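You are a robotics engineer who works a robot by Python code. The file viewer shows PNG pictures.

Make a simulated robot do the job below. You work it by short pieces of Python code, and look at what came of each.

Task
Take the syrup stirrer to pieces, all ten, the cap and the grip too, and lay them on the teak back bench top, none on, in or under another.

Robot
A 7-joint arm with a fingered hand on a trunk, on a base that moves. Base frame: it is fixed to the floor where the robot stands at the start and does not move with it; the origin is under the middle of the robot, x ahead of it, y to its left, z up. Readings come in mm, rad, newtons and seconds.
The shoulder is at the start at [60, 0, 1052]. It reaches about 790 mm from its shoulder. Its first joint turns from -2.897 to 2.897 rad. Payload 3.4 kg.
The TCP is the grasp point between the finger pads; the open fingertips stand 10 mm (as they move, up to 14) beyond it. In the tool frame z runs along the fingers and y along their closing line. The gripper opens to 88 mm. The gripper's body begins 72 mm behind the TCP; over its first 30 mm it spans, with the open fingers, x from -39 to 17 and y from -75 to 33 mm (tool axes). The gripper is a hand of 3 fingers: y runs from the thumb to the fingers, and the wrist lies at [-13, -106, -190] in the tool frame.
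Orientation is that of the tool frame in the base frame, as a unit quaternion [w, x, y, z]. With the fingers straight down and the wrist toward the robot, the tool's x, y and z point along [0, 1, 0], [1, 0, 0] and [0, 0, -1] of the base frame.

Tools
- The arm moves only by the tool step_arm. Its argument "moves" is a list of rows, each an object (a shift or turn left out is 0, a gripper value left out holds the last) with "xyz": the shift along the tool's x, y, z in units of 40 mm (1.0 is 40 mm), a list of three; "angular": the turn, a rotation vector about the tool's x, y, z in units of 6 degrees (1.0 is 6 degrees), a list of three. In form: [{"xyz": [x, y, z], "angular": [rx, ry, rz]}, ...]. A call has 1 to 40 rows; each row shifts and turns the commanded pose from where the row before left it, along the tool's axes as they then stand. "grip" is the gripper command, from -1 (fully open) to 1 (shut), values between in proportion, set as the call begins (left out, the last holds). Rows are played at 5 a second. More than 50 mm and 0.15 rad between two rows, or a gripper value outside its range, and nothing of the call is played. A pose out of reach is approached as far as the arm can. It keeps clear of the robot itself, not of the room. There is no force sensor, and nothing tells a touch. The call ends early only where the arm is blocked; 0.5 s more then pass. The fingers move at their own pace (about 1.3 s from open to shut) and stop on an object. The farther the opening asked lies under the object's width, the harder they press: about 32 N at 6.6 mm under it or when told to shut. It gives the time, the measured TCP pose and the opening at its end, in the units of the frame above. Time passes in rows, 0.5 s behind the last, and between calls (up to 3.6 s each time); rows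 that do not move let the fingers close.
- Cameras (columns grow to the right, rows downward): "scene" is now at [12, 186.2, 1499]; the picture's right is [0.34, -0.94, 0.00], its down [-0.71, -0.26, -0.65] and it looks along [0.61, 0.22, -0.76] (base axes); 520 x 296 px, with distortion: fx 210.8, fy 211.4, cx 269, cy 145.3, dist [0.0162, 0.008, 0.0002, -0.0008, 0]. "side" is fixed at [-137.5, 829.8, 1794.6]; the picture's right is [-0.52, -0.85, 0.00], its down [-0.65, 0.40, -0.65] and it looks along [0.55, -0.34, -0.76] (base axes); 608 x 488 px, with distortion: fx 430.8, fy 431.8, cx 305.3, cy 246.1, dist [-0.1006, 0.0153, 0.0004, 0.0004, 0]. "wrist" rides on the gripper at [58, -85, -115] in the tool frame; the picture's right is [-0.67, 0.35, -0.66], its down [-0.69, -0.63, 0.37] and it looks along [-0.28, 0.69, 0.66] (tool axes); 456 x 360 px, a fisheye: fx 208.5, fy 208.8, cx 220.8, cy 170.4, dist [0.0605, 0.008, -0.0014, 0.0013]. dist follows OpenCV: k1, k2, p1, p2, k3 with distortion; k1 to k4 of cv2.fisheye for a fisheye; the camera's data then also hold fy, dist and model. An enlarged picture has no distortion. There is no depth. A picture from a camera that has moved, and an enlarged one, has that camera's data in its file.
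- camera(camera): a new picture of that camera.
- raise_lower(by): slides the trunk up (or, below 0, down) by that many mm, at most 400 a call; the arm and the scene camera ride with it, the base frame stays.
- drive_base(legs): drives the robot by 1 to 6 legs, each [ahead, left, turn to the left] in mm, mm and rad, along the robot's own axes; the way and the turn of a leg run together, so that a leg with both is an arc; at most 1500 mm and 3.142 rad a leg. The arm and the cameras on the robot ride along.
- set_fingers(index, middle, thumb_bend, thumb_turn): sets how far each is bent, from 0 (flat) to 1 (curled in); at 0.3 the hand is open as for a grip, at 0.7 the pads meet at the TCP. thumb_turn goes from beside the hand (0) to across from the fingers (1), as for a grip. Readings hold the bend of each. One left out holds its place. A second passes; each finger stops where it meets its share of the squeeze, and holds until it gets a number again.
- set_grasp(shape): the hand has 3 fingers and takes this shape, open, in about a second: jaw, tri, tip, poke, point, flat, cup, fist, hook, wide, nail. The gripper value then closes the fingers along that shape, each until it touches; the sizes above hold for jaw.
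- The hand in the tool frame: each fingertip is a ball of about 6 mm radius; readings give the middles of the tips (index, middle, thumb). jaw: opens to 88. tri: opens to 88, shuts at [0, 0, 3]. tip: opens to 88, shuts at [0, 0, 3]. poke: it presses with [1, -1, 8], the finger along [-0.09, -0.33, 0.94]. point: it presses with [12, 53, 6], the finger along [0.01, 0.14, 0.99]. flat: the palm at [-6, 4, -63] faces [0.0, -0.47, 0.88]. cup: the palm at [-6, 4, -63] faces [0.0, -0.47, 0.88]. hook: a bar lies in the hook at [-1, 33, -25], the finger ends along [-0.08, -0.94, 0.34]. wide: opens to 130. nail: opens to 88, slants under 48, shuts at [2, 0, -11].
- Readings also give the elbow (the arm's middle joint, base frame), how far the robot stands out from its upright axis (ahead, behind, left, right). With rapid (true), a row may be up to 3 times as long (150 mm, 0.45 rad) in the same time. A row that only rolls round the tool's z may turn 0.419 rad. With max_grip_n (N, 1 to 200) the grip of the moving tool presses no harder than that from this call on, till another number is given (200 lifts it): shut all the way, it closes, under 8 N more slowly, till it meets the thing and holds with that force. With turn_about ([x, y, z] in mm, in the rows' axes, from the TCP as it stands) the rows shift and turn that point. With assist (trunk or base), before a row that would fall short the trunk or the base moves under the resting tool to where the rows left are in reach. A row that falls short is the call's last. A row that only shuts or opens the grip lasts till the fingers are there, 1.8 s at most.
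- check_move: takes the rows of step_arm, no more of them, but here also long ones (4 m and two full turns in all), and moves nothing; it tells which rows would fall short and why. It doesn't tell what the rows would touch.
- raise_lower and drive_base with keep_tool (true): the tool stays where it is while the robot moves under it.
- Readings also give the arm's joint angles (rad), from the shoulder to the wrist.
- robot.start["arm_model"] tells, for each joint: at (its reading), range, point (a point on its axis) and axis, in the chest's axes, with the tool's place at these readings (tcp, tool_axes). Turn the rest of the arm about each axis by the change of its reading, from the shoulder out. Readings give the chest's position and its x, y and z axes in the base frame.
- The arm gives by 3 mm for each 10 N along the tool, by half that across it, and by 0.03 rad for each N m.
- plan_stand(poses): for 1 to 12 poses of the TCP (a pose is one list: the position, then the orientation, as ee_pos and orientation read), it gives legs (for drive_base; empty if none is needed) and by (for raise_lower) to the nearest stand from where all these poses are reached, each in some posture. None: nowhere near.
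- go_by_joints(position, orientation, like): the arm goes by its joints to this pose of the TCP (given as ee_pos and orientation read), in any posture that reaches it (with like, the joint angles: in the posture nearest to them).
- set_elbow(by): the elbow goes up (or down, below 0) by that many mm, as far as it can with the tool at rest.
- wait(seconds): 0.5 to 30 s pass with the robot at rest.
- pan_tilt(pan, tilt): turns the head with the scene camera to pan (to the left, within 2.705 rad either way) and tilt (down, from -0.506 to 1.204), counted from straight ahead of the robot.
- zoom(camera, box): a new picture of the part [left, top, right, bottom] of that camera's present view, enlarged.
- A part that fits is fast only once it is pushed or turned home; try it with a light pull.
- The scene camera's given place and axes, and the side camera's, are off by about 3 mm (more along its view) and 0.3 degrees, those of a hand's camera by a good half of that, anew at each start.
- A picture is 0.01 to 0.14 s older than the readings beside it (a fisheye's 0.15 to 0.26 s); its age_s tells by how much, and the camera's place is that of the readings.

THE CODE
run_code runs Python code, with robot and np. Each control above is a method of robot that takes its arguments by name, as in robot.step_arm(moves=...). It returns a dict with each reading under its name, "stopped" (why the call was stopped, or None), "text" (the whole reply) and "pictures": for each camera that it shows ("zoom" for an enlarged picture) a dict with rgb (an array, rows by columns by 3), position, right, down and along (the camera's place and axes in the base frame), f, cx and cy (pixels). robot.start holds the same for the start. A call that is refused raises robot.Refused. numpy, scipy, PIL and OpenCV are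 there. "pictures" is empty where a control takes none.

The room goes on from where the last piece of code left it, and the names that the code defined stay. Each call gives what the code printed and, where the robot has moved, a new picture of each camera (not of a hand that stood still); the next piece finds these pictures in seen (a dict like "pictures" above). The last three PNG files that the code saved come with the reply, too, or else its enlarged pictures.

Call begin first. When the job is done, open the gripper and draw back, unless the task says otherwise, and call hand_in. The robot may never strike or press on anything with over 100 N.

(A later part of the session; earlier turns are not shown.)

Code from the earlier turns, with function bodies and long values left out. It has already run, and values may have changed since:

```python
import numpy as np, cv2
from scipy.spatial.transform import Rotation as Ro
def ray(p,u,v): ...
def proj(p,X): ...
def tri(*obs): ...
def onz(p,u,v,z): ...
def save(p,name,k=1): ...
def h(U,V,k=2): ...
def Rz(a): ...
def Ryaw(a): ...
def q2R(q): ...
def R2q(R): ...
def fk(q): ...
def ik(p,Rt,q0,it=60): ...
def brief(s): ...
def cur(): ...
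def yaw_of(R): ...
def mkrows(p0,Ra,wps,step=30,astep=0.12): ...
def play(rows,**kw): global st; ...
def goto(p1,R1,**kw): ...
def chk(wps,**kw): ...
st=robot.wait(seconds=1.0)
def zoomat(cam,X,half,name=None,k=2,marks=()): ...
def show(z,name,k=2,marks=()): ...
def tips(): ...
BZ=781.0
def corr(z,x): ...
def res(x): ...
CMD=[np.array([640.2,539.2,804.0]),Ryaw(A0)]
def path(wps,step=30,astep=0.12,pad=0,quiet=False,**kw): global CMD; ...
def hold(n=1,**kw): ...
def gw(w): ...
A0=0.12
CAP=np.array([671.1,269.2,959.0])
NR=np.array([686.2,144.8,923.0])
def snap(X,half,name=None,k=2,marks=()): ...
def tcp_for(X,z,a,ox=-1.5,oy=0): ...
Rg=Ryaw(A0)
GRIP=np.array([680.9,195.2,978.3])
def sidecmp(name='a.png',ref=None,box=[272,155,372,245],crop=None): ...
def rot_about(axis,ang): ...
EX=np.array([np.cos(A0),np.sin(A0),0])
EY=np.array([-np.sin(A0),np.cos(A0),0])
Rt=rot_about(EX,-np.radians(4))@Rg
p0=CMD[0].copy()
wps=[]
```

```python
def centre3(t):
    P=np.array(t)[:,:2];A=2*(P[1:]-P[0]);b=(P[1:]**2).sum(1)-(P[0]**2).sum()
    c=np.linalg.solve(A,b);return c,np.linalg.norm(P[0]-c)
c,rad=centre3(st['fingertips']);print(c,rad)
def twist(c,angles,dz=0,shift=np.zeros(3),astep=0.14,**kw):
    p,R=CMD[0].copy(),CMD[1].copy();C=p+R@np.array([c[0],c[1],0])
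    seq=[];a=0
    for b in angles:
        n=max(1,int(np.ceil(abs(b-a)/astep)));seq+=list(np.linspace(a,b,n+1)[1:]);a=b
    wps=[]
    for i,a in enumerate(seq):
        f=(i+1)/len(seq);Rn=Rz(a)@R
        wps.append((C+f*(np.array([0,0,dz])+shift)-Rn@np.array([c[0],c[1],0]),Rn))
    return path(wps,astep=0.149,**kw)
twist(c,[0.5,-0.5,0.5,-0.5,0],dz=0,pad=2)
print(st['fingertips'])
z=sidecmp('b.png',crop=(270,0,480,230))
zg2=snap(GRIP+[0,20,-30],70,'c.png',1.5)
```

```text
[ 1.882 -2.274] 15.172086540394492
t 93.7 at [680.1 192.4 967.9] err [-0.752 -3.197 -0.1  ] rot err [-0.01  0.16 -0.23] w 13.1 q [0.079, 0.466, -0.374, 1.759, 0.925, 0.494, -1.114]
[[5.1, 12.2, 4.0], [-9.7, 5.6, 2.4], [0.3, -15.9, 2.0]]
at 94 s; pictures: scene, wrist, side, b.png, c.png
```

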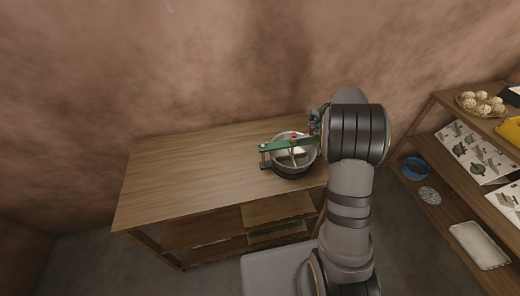

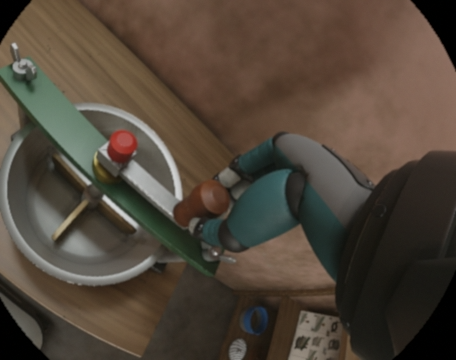

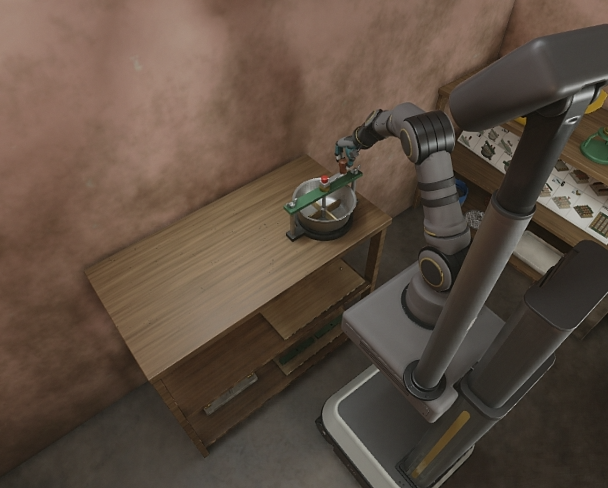

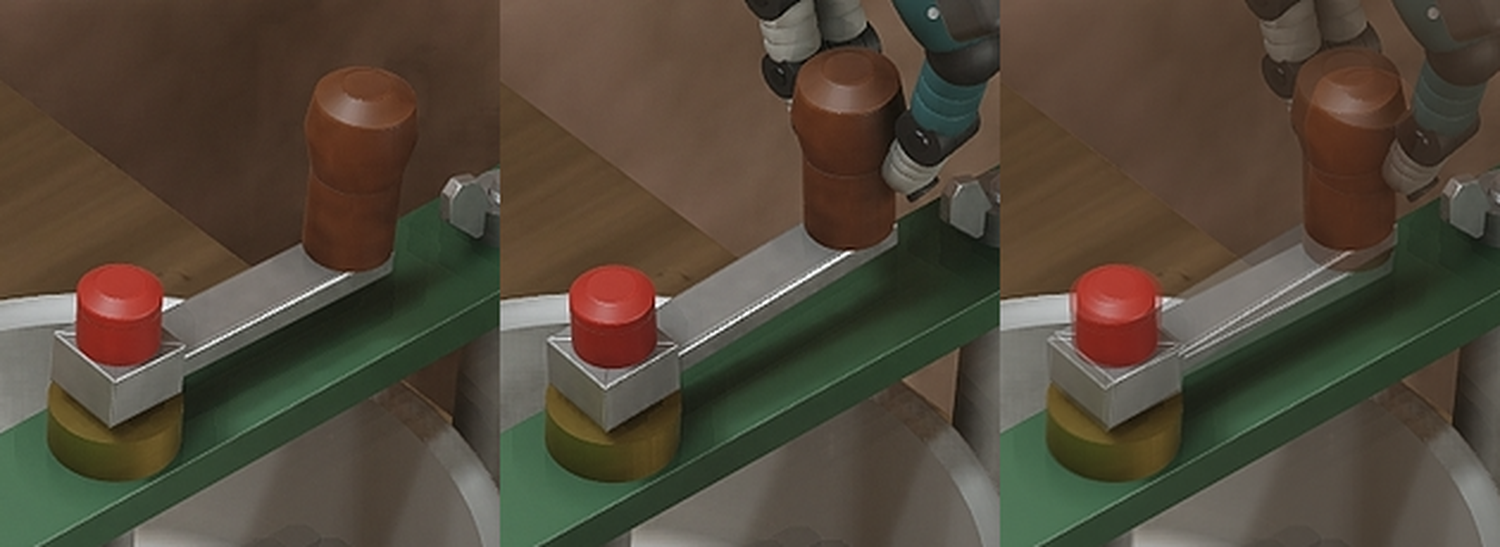

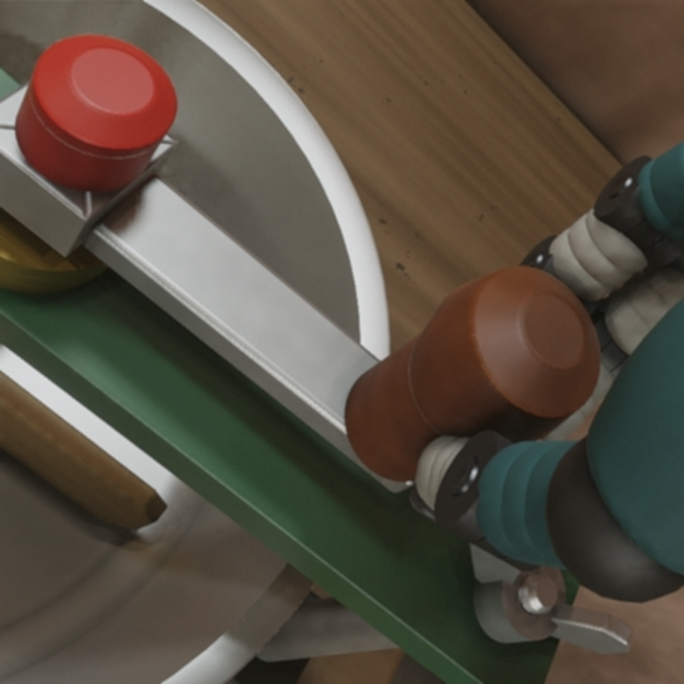

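```python
goto(tcp_for(GRIP,960.5,A0,ox=-1.0),Rg,step=2,pad=1)
hold(1,grip=gw(50));hold(1)
goto(CMD[0]+[0,0,45],Rg,step=12,pad=2)
import os
print(sorted(os.listdir('.')))
z=sidecmp('a.png')
```

```text
t 95.0 at [680.3 193.7 960.2] err [-0.48  -2.493 -0.3  ] rot err [-0.01  0.16 -0.23] w 13.4 q [0.093, 0.478, -0.356, 1.766, 0.949, 0.478, -1.141]
t 96.5 at [681.2 194.1 960.6] err [ 0.42  -2.093  0.1  ] w 49.4 tips [[5.5, 31.6, 2.5], [-8.7, 30.4, 3.0], [0.5, -32.6, 1.1]] None
t 96.8 at [681.2 194.  960.6] err [ 0.42  -2.193  0.1  ] w 49.4 tips [[5.5, 31.6, 2.5], [-8.7, 30.4, 3.0], [0.5, -32.6, 1.1]] None
t 98.2 at [ 681.1  194.5 1004.2] err [ 0.32  -1.693 -1.3  ] rot err [ 0.07  0.25 -0.07] w 49.4 q [0.024, 0.403, -0.436, 1.726, 0.805, 0.571, -0.979]
['.link', '.mark', '.new', '.shown', 'a.png', 'around.png', 'b.png', 'c.png', 'now.json', 'pics', 'printed.txt']
at 98 s; pictures: scene, wrist, side, a.png
```

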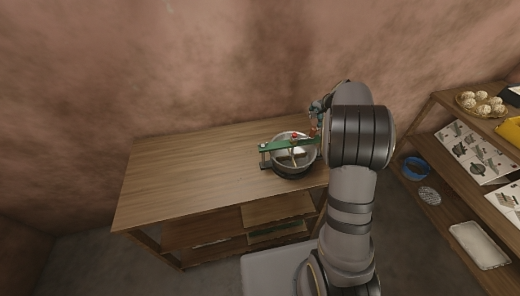

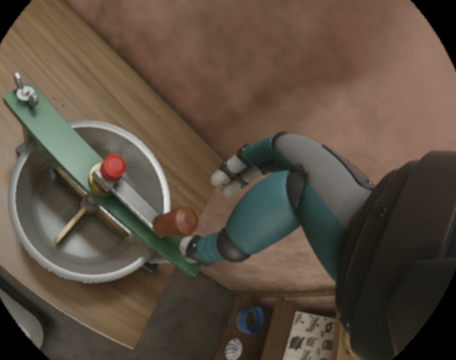

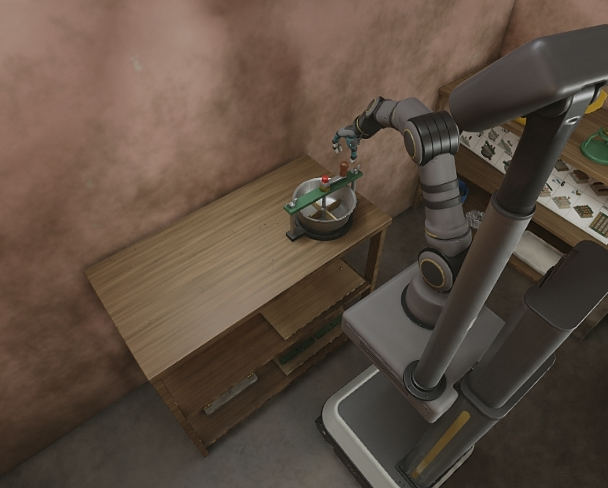

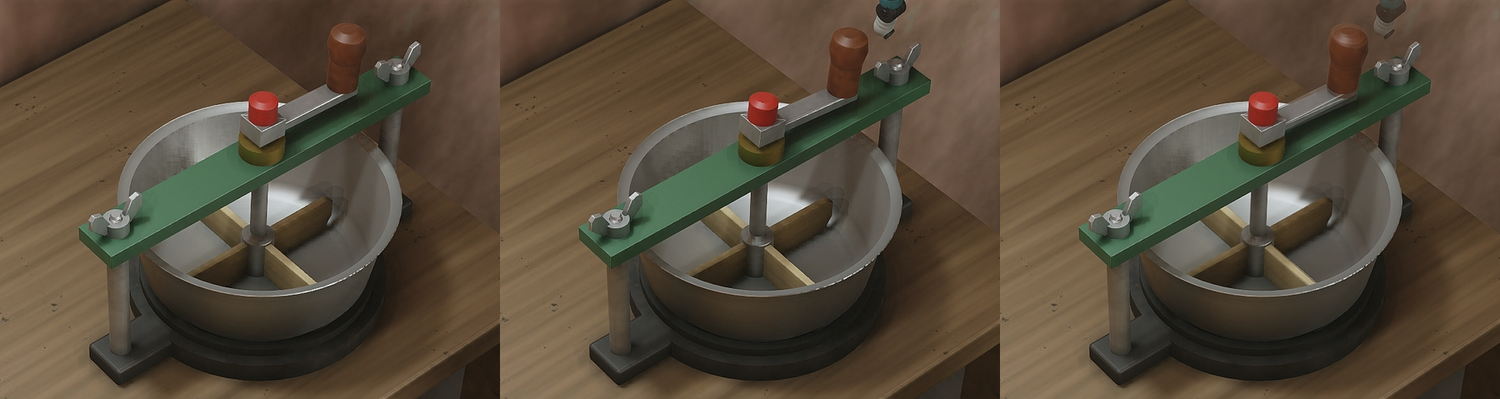

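```python
def settle(p,R,tol=0.8,n=2,**kw):
    # shift the commanded pose so that the measured one meets p
    global CMD
    for i in range(n):
        e=np.array(p)-cur()[0]
        if np.linalg.norm(e)<tol: break
        keep=[np.array(p,float),R]
        path([(CMD[0]+0.7*e,R)],pad=2,quiet=True,**kw);CMD=keep
    print('settled',cur()[0],cur()[0]-p)
goto(tcp_for(CAP,1000,A0),Rg,step=20)
goto(tcp_for(CAP,975,A0),Rg,step=10,pad=2)
settle(CMD[0],Rg,tol=1.3,n=1)
zc1=snap(CAP,50,'a.png',1.5,[CAP])
print(onz(zc1,*proj(zc1,CAP)[0],959))
```

```text
t 99.6 at [672.5 267.9 999.8] err [ 1.58  -2.789 -0.2  ] rot err [ 0.07  0.25 -0.23] w 49.4 q [-0.182, 0.33, -0.449, 1.847, 0.679, 0.44, -0.75]
t 100.6 at [671.3 269.4 974.5] err [ 0.38  -1.289 -0.5  ] rot err [ 0.15  0.17 -0.23] w 49.4 q [-0.124, 0.374, -0.382, 1.868, 0.764, 0.38, -0.841]
settled [672.  269.9 976. ] [ 1.08  -0.789  1.   ]
[671.117 269.206 959.   ]
at 101 s; pictures: scene, wrist, side, a.png
```

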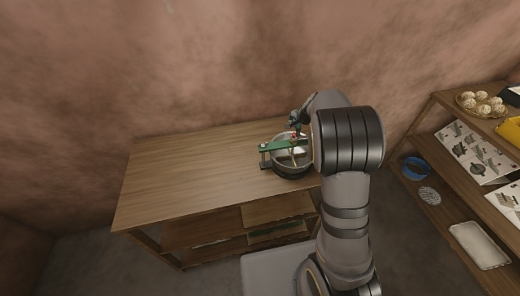

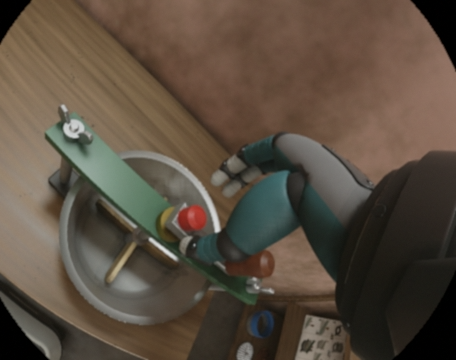

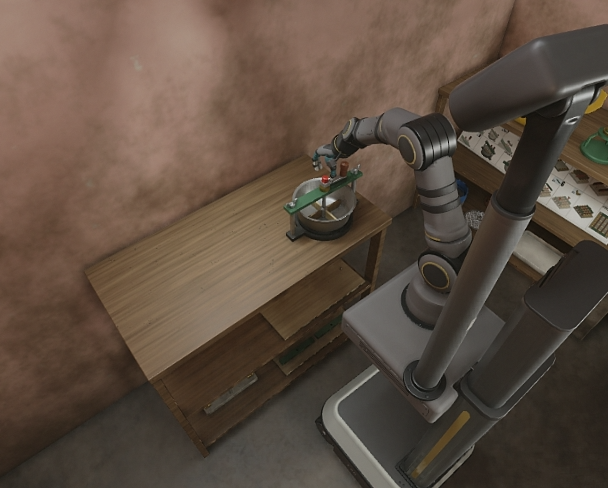

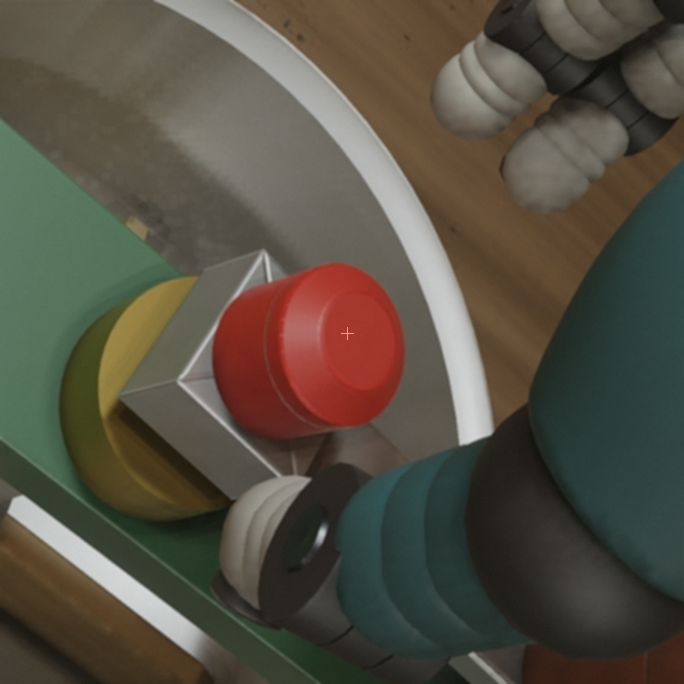

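```python
c1=onz(zc1,*h(358,341,1.5),959);print(c1)
CAP[:2]=(CAP[:2]+c1[:2])/2
goto(tcp_for(CAP,954,A0),Rg,step=7,pad=2)
hold(1,grip=1,max_grip_n=10);hold(2)
print(centre3(st['fingertips']))
zref=robot.zoom(camera='side',box=[272,155,372,245])['pictures']['zoom']
goto(CMD[0]+[0,0,6],Rg,step=2,pad=2)
print(st['fingertips'])
z=sidecmp('a.png',ref=zref,crop=(230,70,430,360))
zc2=snap(CAP-[0,0,25],60,'b.png',1.5)
```

```text
[671.517 267.553 959.   ]
t 102.8 at [671.1 269.7 953.8] err [-0.029 -0.166 -0.2  ] rot err [ 0.24  0.1  -0.07] w 49.4 q [-0.101, 0.412, -0.356, 1.89, 0.887, 0.337, -0.965]
t 105.1 at [671.  269.6 953.8] err [-0.129 -0.266 -0.2  ] w 13.5 tips [[4.0, 11.6, 4.2], [-8.7, 11.4, 2.8], [0.2, -13.5, 1.4]] None
t 105.9 at [671.1 269.7 953.8] err [-0.029 -0.166 -0.2  ] w 13.3 tips [[7.4, 12.5, 3.4], [-8.7, 11.4, 2.8], [0.2, -13.5, 1.4]] None
(array([0.131, 0.516]), np.float64(14.01614233182922))
t 107.0 at [670.9 270.6 960. ] err [-0.229  0.734  0.   ] rot err [ 0.24  0.1  -0.07] w 13.1 q [-0.122, 0.4, -0.377, 1.887, 0.859, 0.351, -0.934]
[[6.0, 12.4, 4.6], [-8.7, 11.4, 2.8], [0.5, -13.3, 2.8]]
at 107 s; pictures: scene, wrist, side, a.png, b.png
```

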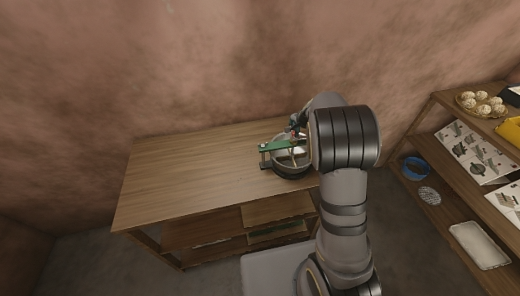

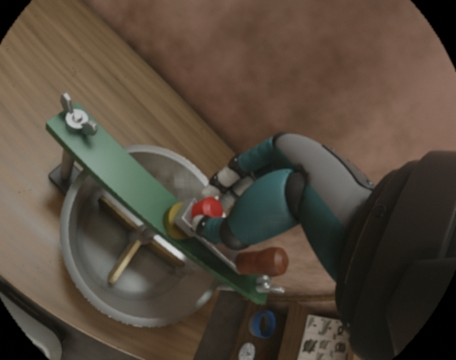

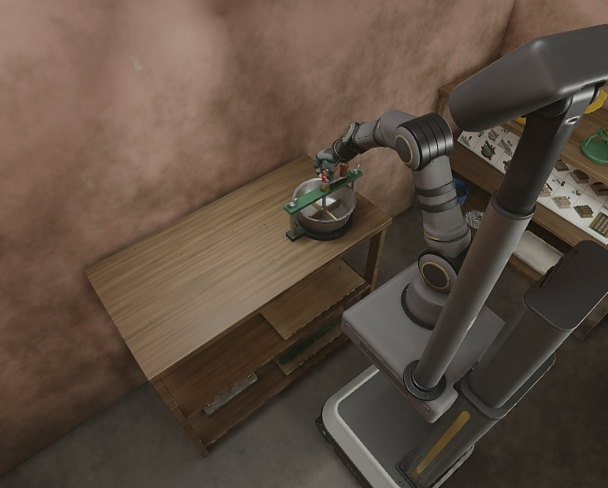

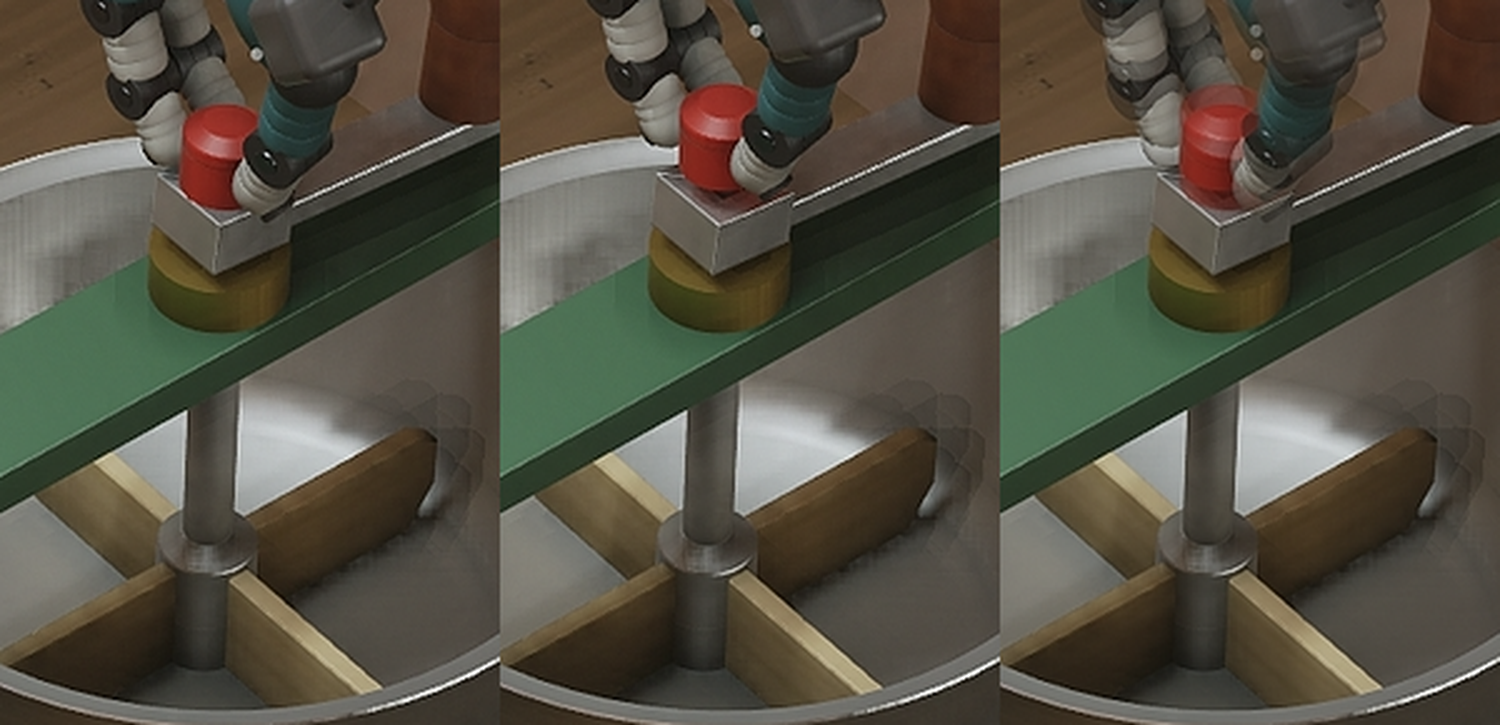

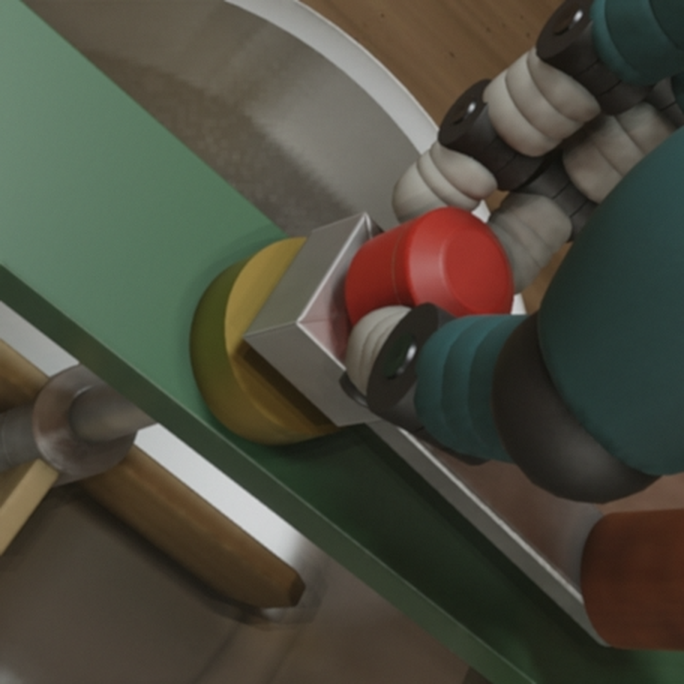

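```python
FR=np.array([558.2,75.6]);BU=np.array([-0.137,0.9906]);BV=np.array([0.9906,0.137])
def bench(u,v,z=BZ): return np.r_[FR+u*BU+v*BV,z]
goto(CMD[0]+[0,0,24],Rg,step=4)
goto(CMD[0]+[0,0,26],Rg,step=12,pad=2)
zc2=snap(CAP-[0,0,5],50,'a.png',1.5)
zoomat('side',CAP,40,'b.png',1.5)
P_cap=bench(420,80)
path([(P_cap+[0,0,230],Rg),(P_cap+[0,0,50],Rg),(P_cap+[0,0,20],Rg,10)],pad=2)
zc2=snap(cur()[0],50,'c.png',1.5)
```

```text
t 108.7 at [671.1 269.7 983.5] err [-0.029 -0.166 -0.5  ] rot err [ 0.24  0.1  -0.07] w 13.0 q [-0.18, 0.361, -0.445, 1.864, 0.763, 0.408, -0.829]
t 109.7 at [ 670.5  269.6 1009.9] err [-0.629 -0.266 -0.1  ] rot err [ 0.24  0.1  -0.07] w 13.5 q [-0.232, 0.318, -0.504, 1.834, 0.663, 0.469, -0.728]
t 113.8 at [578.8 503.4 800.7] err [-1.108  0.788 -0.3  ] rot err [ 0.07  0.25 -0.07] w 13.1 q [-0.96, 0.82, -0.522, 2.007, 0.054, -0.145, 0.618]
at 114 s; pictures: scene, wrist, side, a.png, b.png, c.png
```

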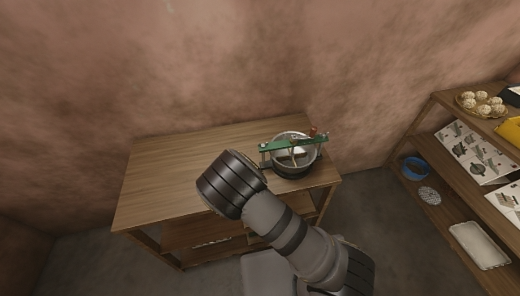

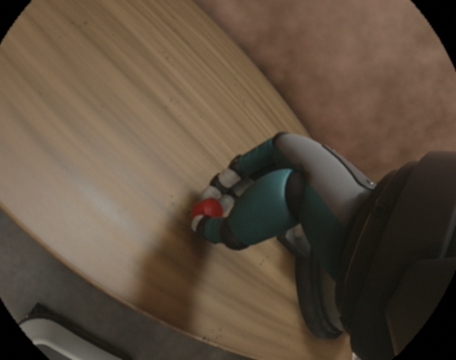

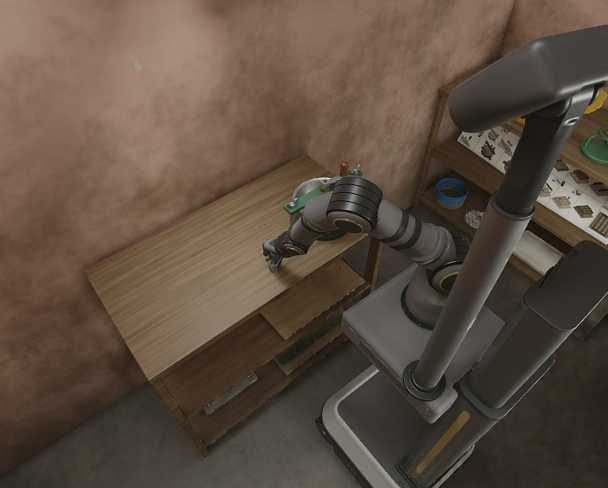

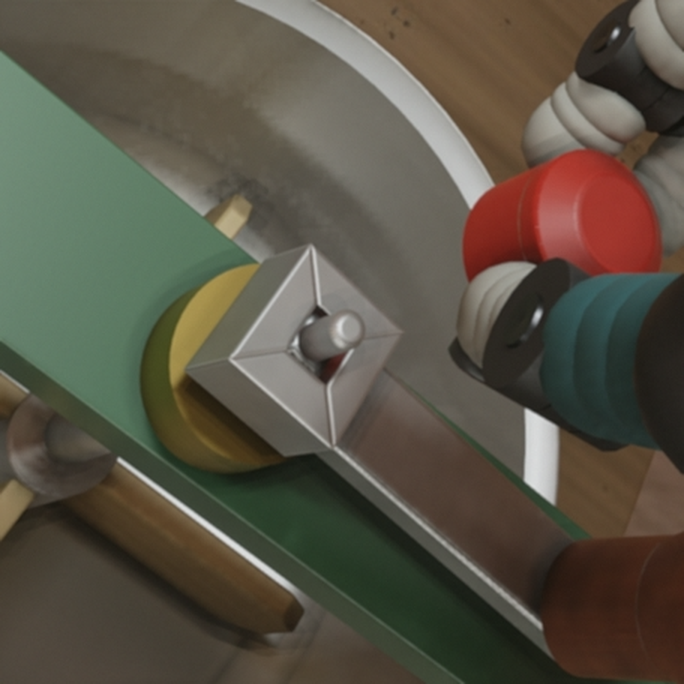

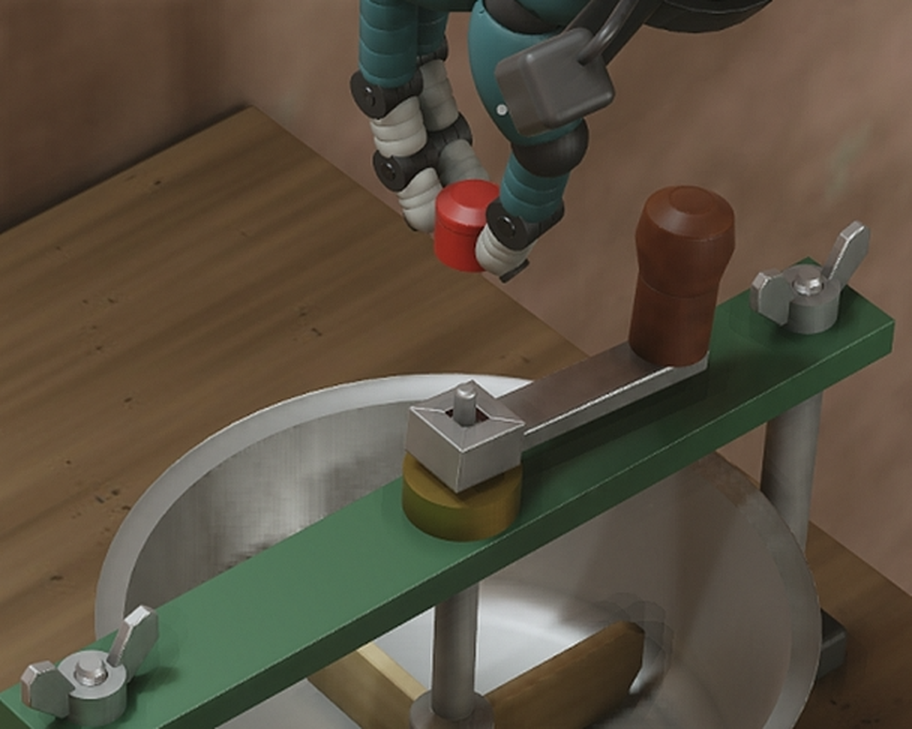

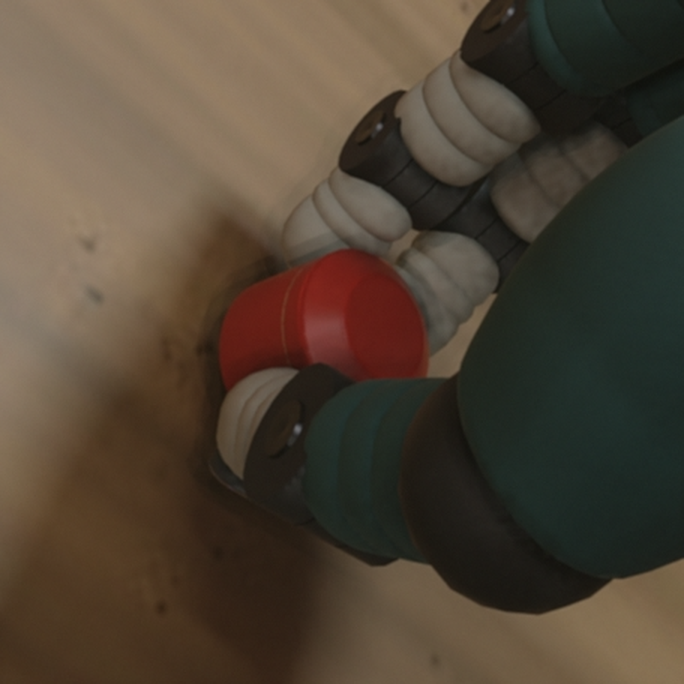

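```python
goto(P_cap+[0,0,13],Rg,step=2.5,pad=2)
hold(1,grip=gw(45));hold(1)
goto(P_cap+[0,0,70],Rg,step=15,pad=2)
zc2=snap(P_cap,50,'a.png',1.5,[P_cap])
path([(P_cap+[0,0,240],Rg),(tcp_for(GRIP,1010,A0)+[0,20,0],Rg)],pad=2)
zc2=snap(GRIP+[0,20,-30],70,'b.png',2,[GRIP])
```

```text
t 115.1 at [579.8 503.6 794. ] err [-0.108  0.988  0.   ] rot err [ 0.24  0.1  -0.07] w 13.2 q [-0.956, 0.843, -0.515, 1.998, 0.061, -0.159, 0.623]
t 116.6 at [579.8 503.6 794.1] err [-0.108  0.988  0.1  ] w 43.1 tips [[5.1, 28.1, 4.6], [-10.6, 27.6, 3.0], [0.0, -28.5, 2.5]] None
t 116.9 at [579.8 503.6 794.1] err [-0.108  0.988  0.1  ] w 43.1 tips [[5.1, 28.1, 4.6], [-10.6, 27.6, 3.0], [0.0, -28.5, 2.5]] None
t 118.3 at [580.8 502.3 851.3] err [ 0.892 -0.312  0.3  ] rot err [ 0.24  0.1  -0.07] w 43.1 q [-1.009, 0.658, -0.588, 2.053, 0.033, -0.037, 0.576]
t 122.2 at [ 680.6  217.7 1010.8] err [-0.12   1.011  0.8  ] rot err [ 0.31  0.18 -0.07] w 43.1 q [-0.098, 0.389, -0.513, 1.744, 0.794, 0.564, -0.918]
at 122 s; pictures: scene, wrist, side, a.png, b.png
```

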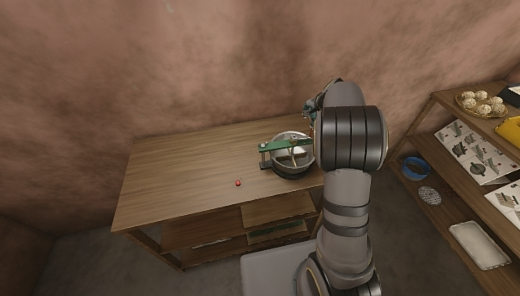

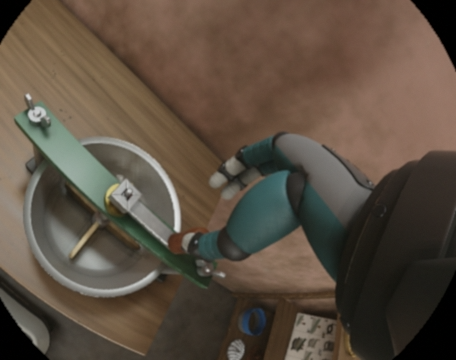

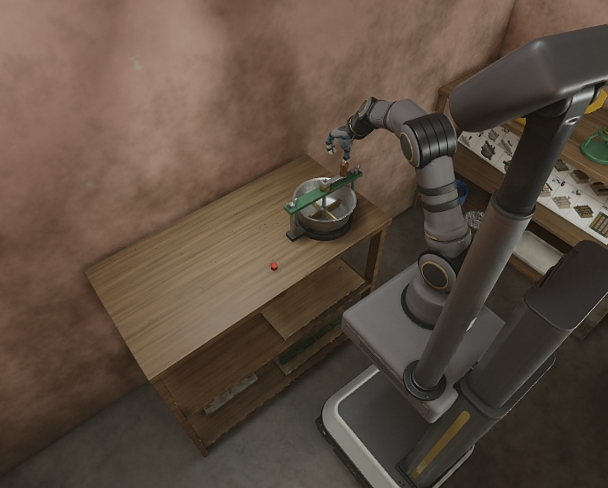

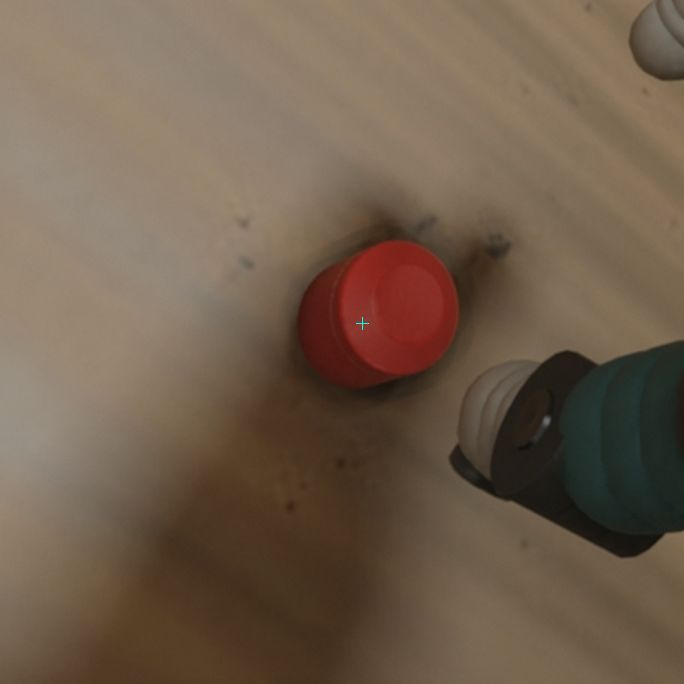

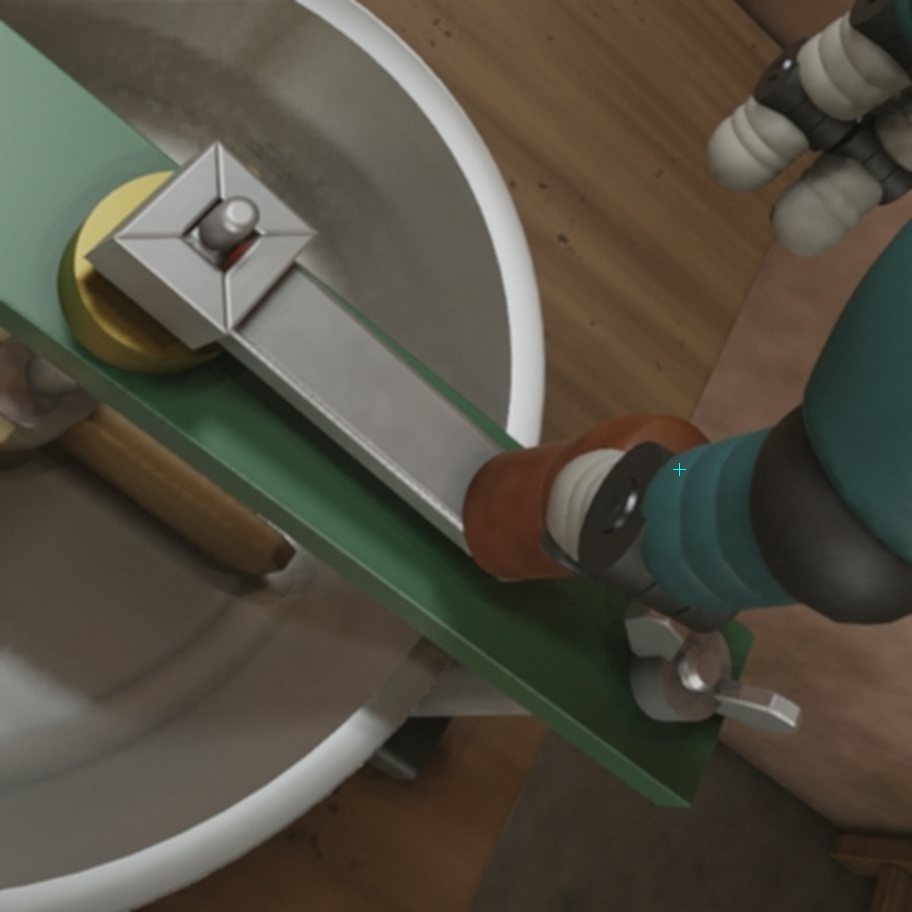

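```python
# pitch the hand so that the wrist camera looks nearly level at the grip
Rl=rot_about(EY,-np.radians(40))@Ryaw(A0)
pl=np.array([640,150,990.])
print(Rl[:,2],'cam',pl+Rl@np.array([58,-85,-115]),'wrist',pl+Rl@np.array([-13,-106,-190]))
chk([(np.array([660,170,1030.]),Rl),(pl,Rl)])
```

```text
[ 0.638  0.077 -0.766] cam [ 495.022  190.939 1023.458] wrist [ 439.688  112.752 1067.413]
every row is in reach
fingertips at the last pose, as now bent (base frame): [[663.0, 156.0, 1004.0], [664.0, 141.0, 1004.0], [619.0, 146.0, 968.0]]
at 122 s; pictures: scene, wrist, side
```

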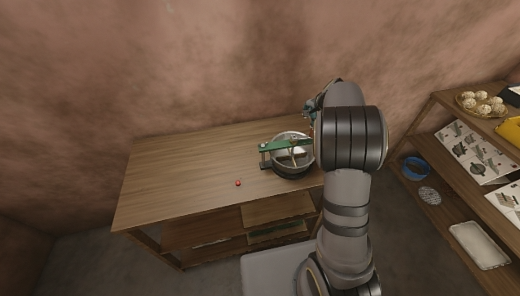

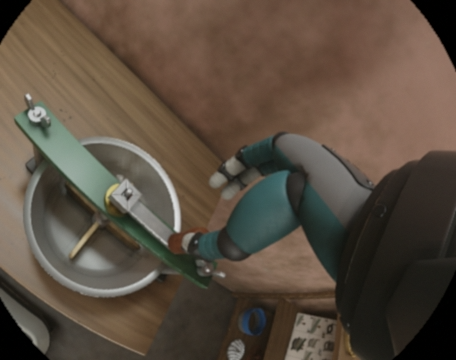

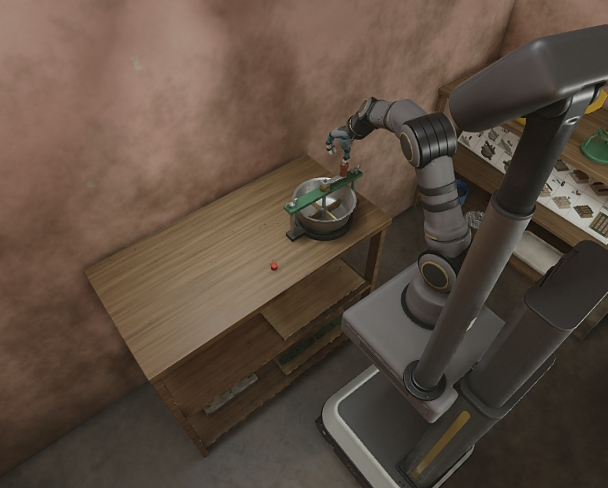

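```python
A1=A0-np.pi/2;R1=Ryaw(A1)
goto(GRIP+[0,0,32],R1,pad=3)
zg3=snap(GRIP,55,'a.png',2,[GRIP])
```

```text
t 125.9 at [ 681.6  194.5 1009.6] err [ 0.7 -0.7 -0.7] rot err [0.21 0.36 0.01] w 43.1 q [-0.67, 1.073, -1.354, 1.356, 0.473, 1.147, 1.091]
at 126 s; pictures: scene, wrist, side, a.png
```

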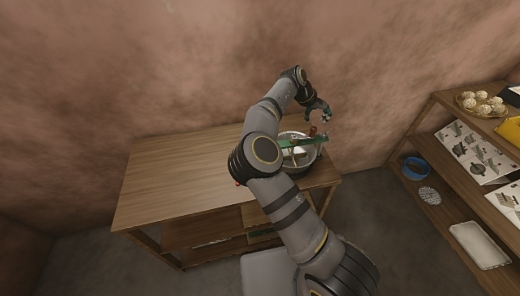

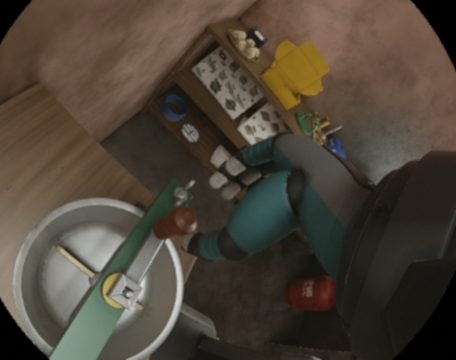

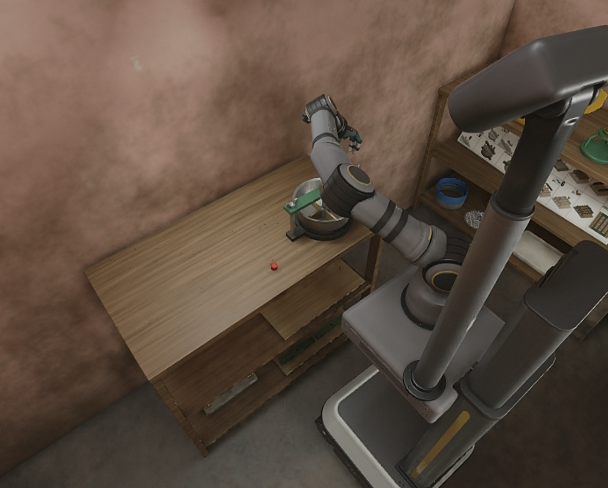

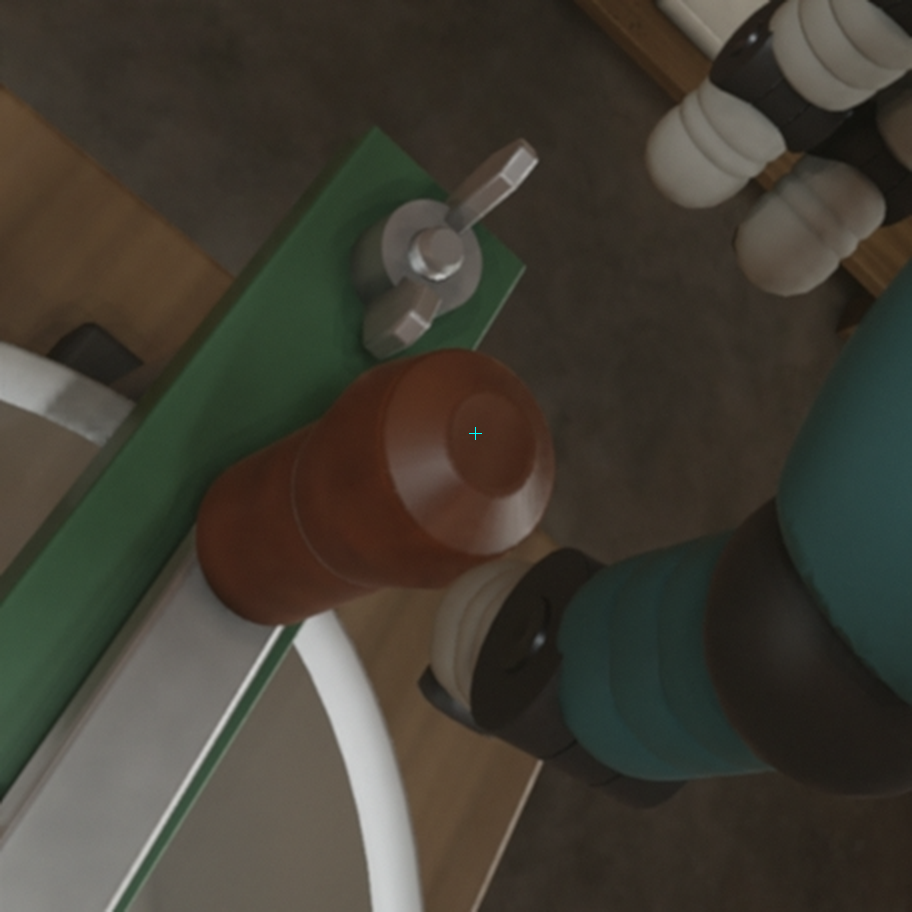

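```python
g=onz(zg3,*h(490,445),978.3);print(g)
GRIP=g.copy()
goto(tcp_for(GRIP,990,A1,ox=-1.0),R1,step=10)
goto(tcp_for(GRIP+EY*0.5,959,A1,ox=-1.0),R1,step=8,pad=2)
hold(1,grip=1,max_grip_n=2);hold(4)
print(centre3(st['fingertips']))
def headz(X,half=44):
    return zoomat('scene',X,half)
def cmp2(a,b,name,crop=None,W=1500):
    a=a['rgb'];b=b['rgb']
    if crop: a=a[crop[1]:crop[3],crop[0]:crop[2]];b=b[crop[1]:crop[3],crop[0]:crop[2]]
    m=((a.astype(int)+b)//2).astype(np.uint8);im=np.hstack([a,b,m]);save(im,name,W/im.shape[1])
HB=[270,112,357,162]
ha=robot.zoom(camera='scene',box=HB)['pictures']['zoom']
wa=robot.zoom(camera='wrist',box=[110,160,250,330])['pictures']['zoom']
goto(CMD[0]+[0,0,8]-EY*0.25,R1,step=1,pad=2)
print(st['fingertips'])
hb=robot.zoom(camera='scene',box=HB)['pictures']['zoom']
wb=robot.zoom(camera='wrist',box=[110,160,250,330])['pictures']['zoom']
cmp2(ha,hb,'a.png',crop=(120,30,380,240));cmp2(wa,wb,'b.png')
```

```text
[678.798 194.808 978.3  ]
t 126.9 at [679.8 195.1 987.9] err [ 0.01   0.172 -2.1  ] rot err [0.32 0.36 0.01] w 43.1 q [-0.682, 1.117, -1.353, 1.396, 0.518, 1.107, 1.086]
t 128.2 at [679.1 195.5 958.6] err [-0.631  0.076 -0.4  ] rot err [0.21 0.36 0.01] w 43.1 q [-0.684, 1.155, -1.312, 1.429, 0.539, 1.047, 1.107]
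t 129.9 at [679.3 195.4 958.3] err [-0.431 -0.024 -0.7  ] w 15.6 tips [[5.9, 12.8, 4.2], [-10.0, 11.7, 3.4], [-0.4, -16.7, 1.9]] None
t 130.8 at [679.2 195.6 958.3] err [-0.531  0.176 -0.7  ] w 16.5 tips [[5.9, 12.8, 4.2], [-10.0, 11.7, 3.4], [-0.4, -16.7, 1.9]] None
(array([-1.125, -1.122]), np.float64(15.594367944826708))
t 133.1 at [679.4 196.3 964.4] err [-0.361  1.124 -2.6  ] rot err [0.1  0.24 0.01] w 16.3 q [-0.682, 1.147, -1.319, 1.419, 0.532, 1.061, 1.107]
[[6.4, 11.9, 3.8], [-10.0, 11.7, 3.4], [-0.1, -17.7, 2.1]]
at 133 s; pictures: scene, wrist, side, a.png, b.png
```

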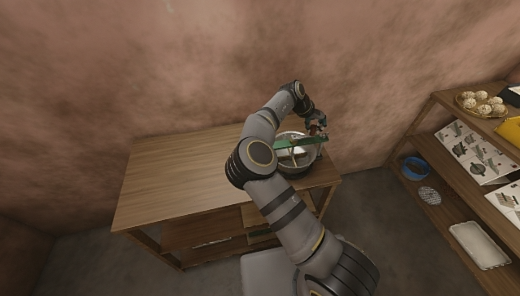

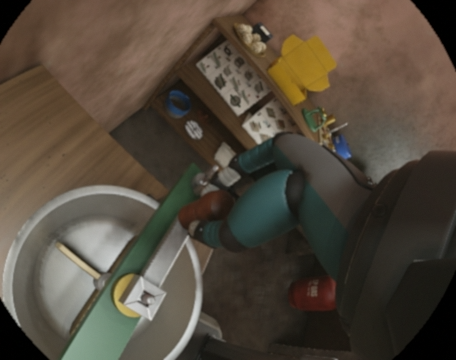

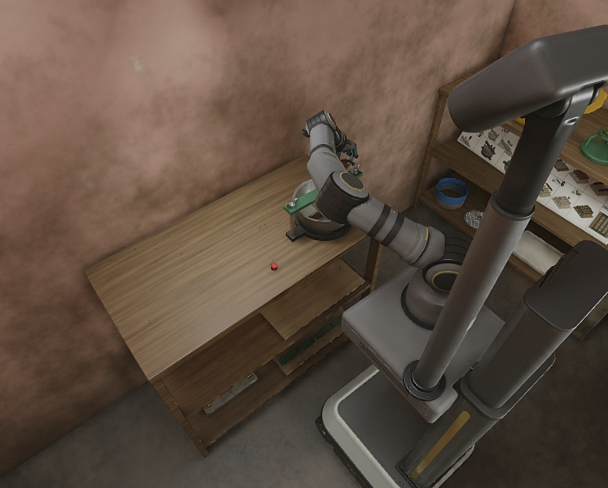

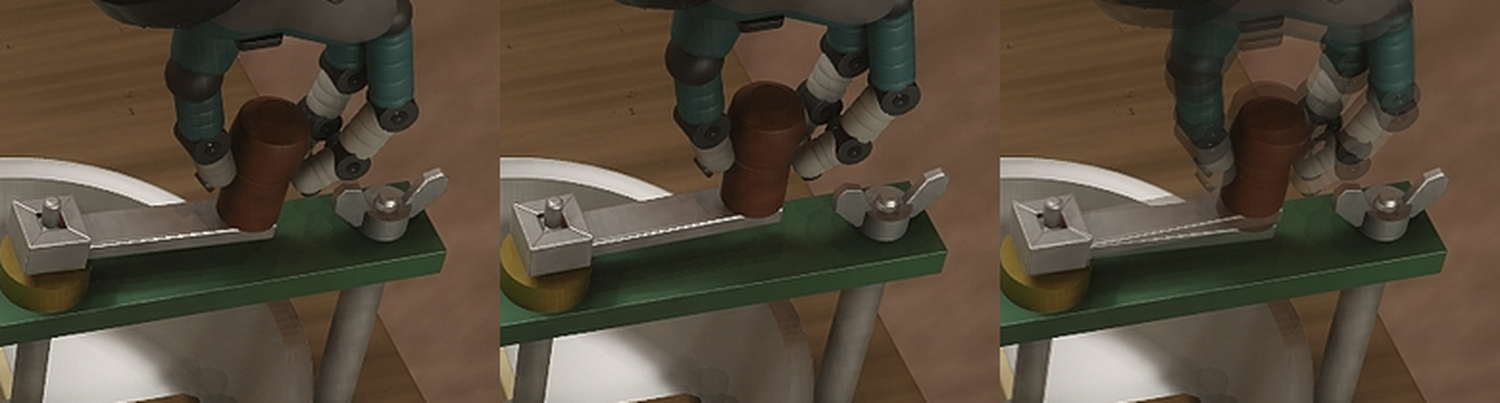

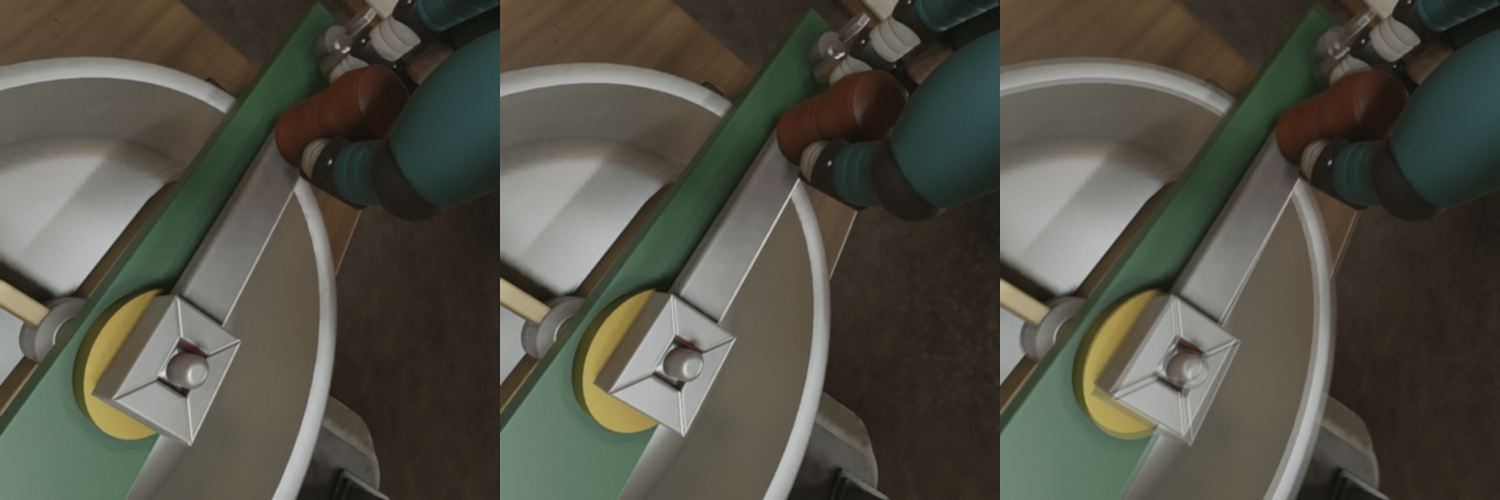

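```python
p0=CMD[0].copy()
def tiltR(ax,ay,R): return rot_about(EX,np.radians(ax))@rot_about(EY,np.radians(ay))@R
wps=[(p0+EY*dy,tiltR(ax,ay,R1)) for ax,ay,dy in [(-10,0,1.5),(-2,0,1.5),(-10,0,2.5),(-5,4,2),(-5,-4,2),(-5,4,1),(-5,0,1.5)]]
path(wps,astep=0.03,pad=2)
print(st['fingertips'])
hb=robot.zoom(camera='scene',box=HB)['pictures']['zoom']
wb=robot.zoom(camera='wrist',box=[110,160,250,330])['pictures']['zoom']
cmp2(ha,hb,'a.png',crop=(120,30,380,240));cmp2(wa,wb,'b.png')
```

```text
t 140.4 at [679.9 196.4 965. ] err [ 0.319 -0.265 -2.   ] rot err [ 0.29  0.08 -0.1 ] w 14.6 q [-0.73, 1.183, -1.339, 1.436, 0.478, 1.037, 1.175]
[[6.4, 11.9, 3.8], [-9.8, 11.8, 2.4], [0.0, -17.3, 3.2]]
at 140 s; pictures: scene, wrist, side, a.png, b.png
```

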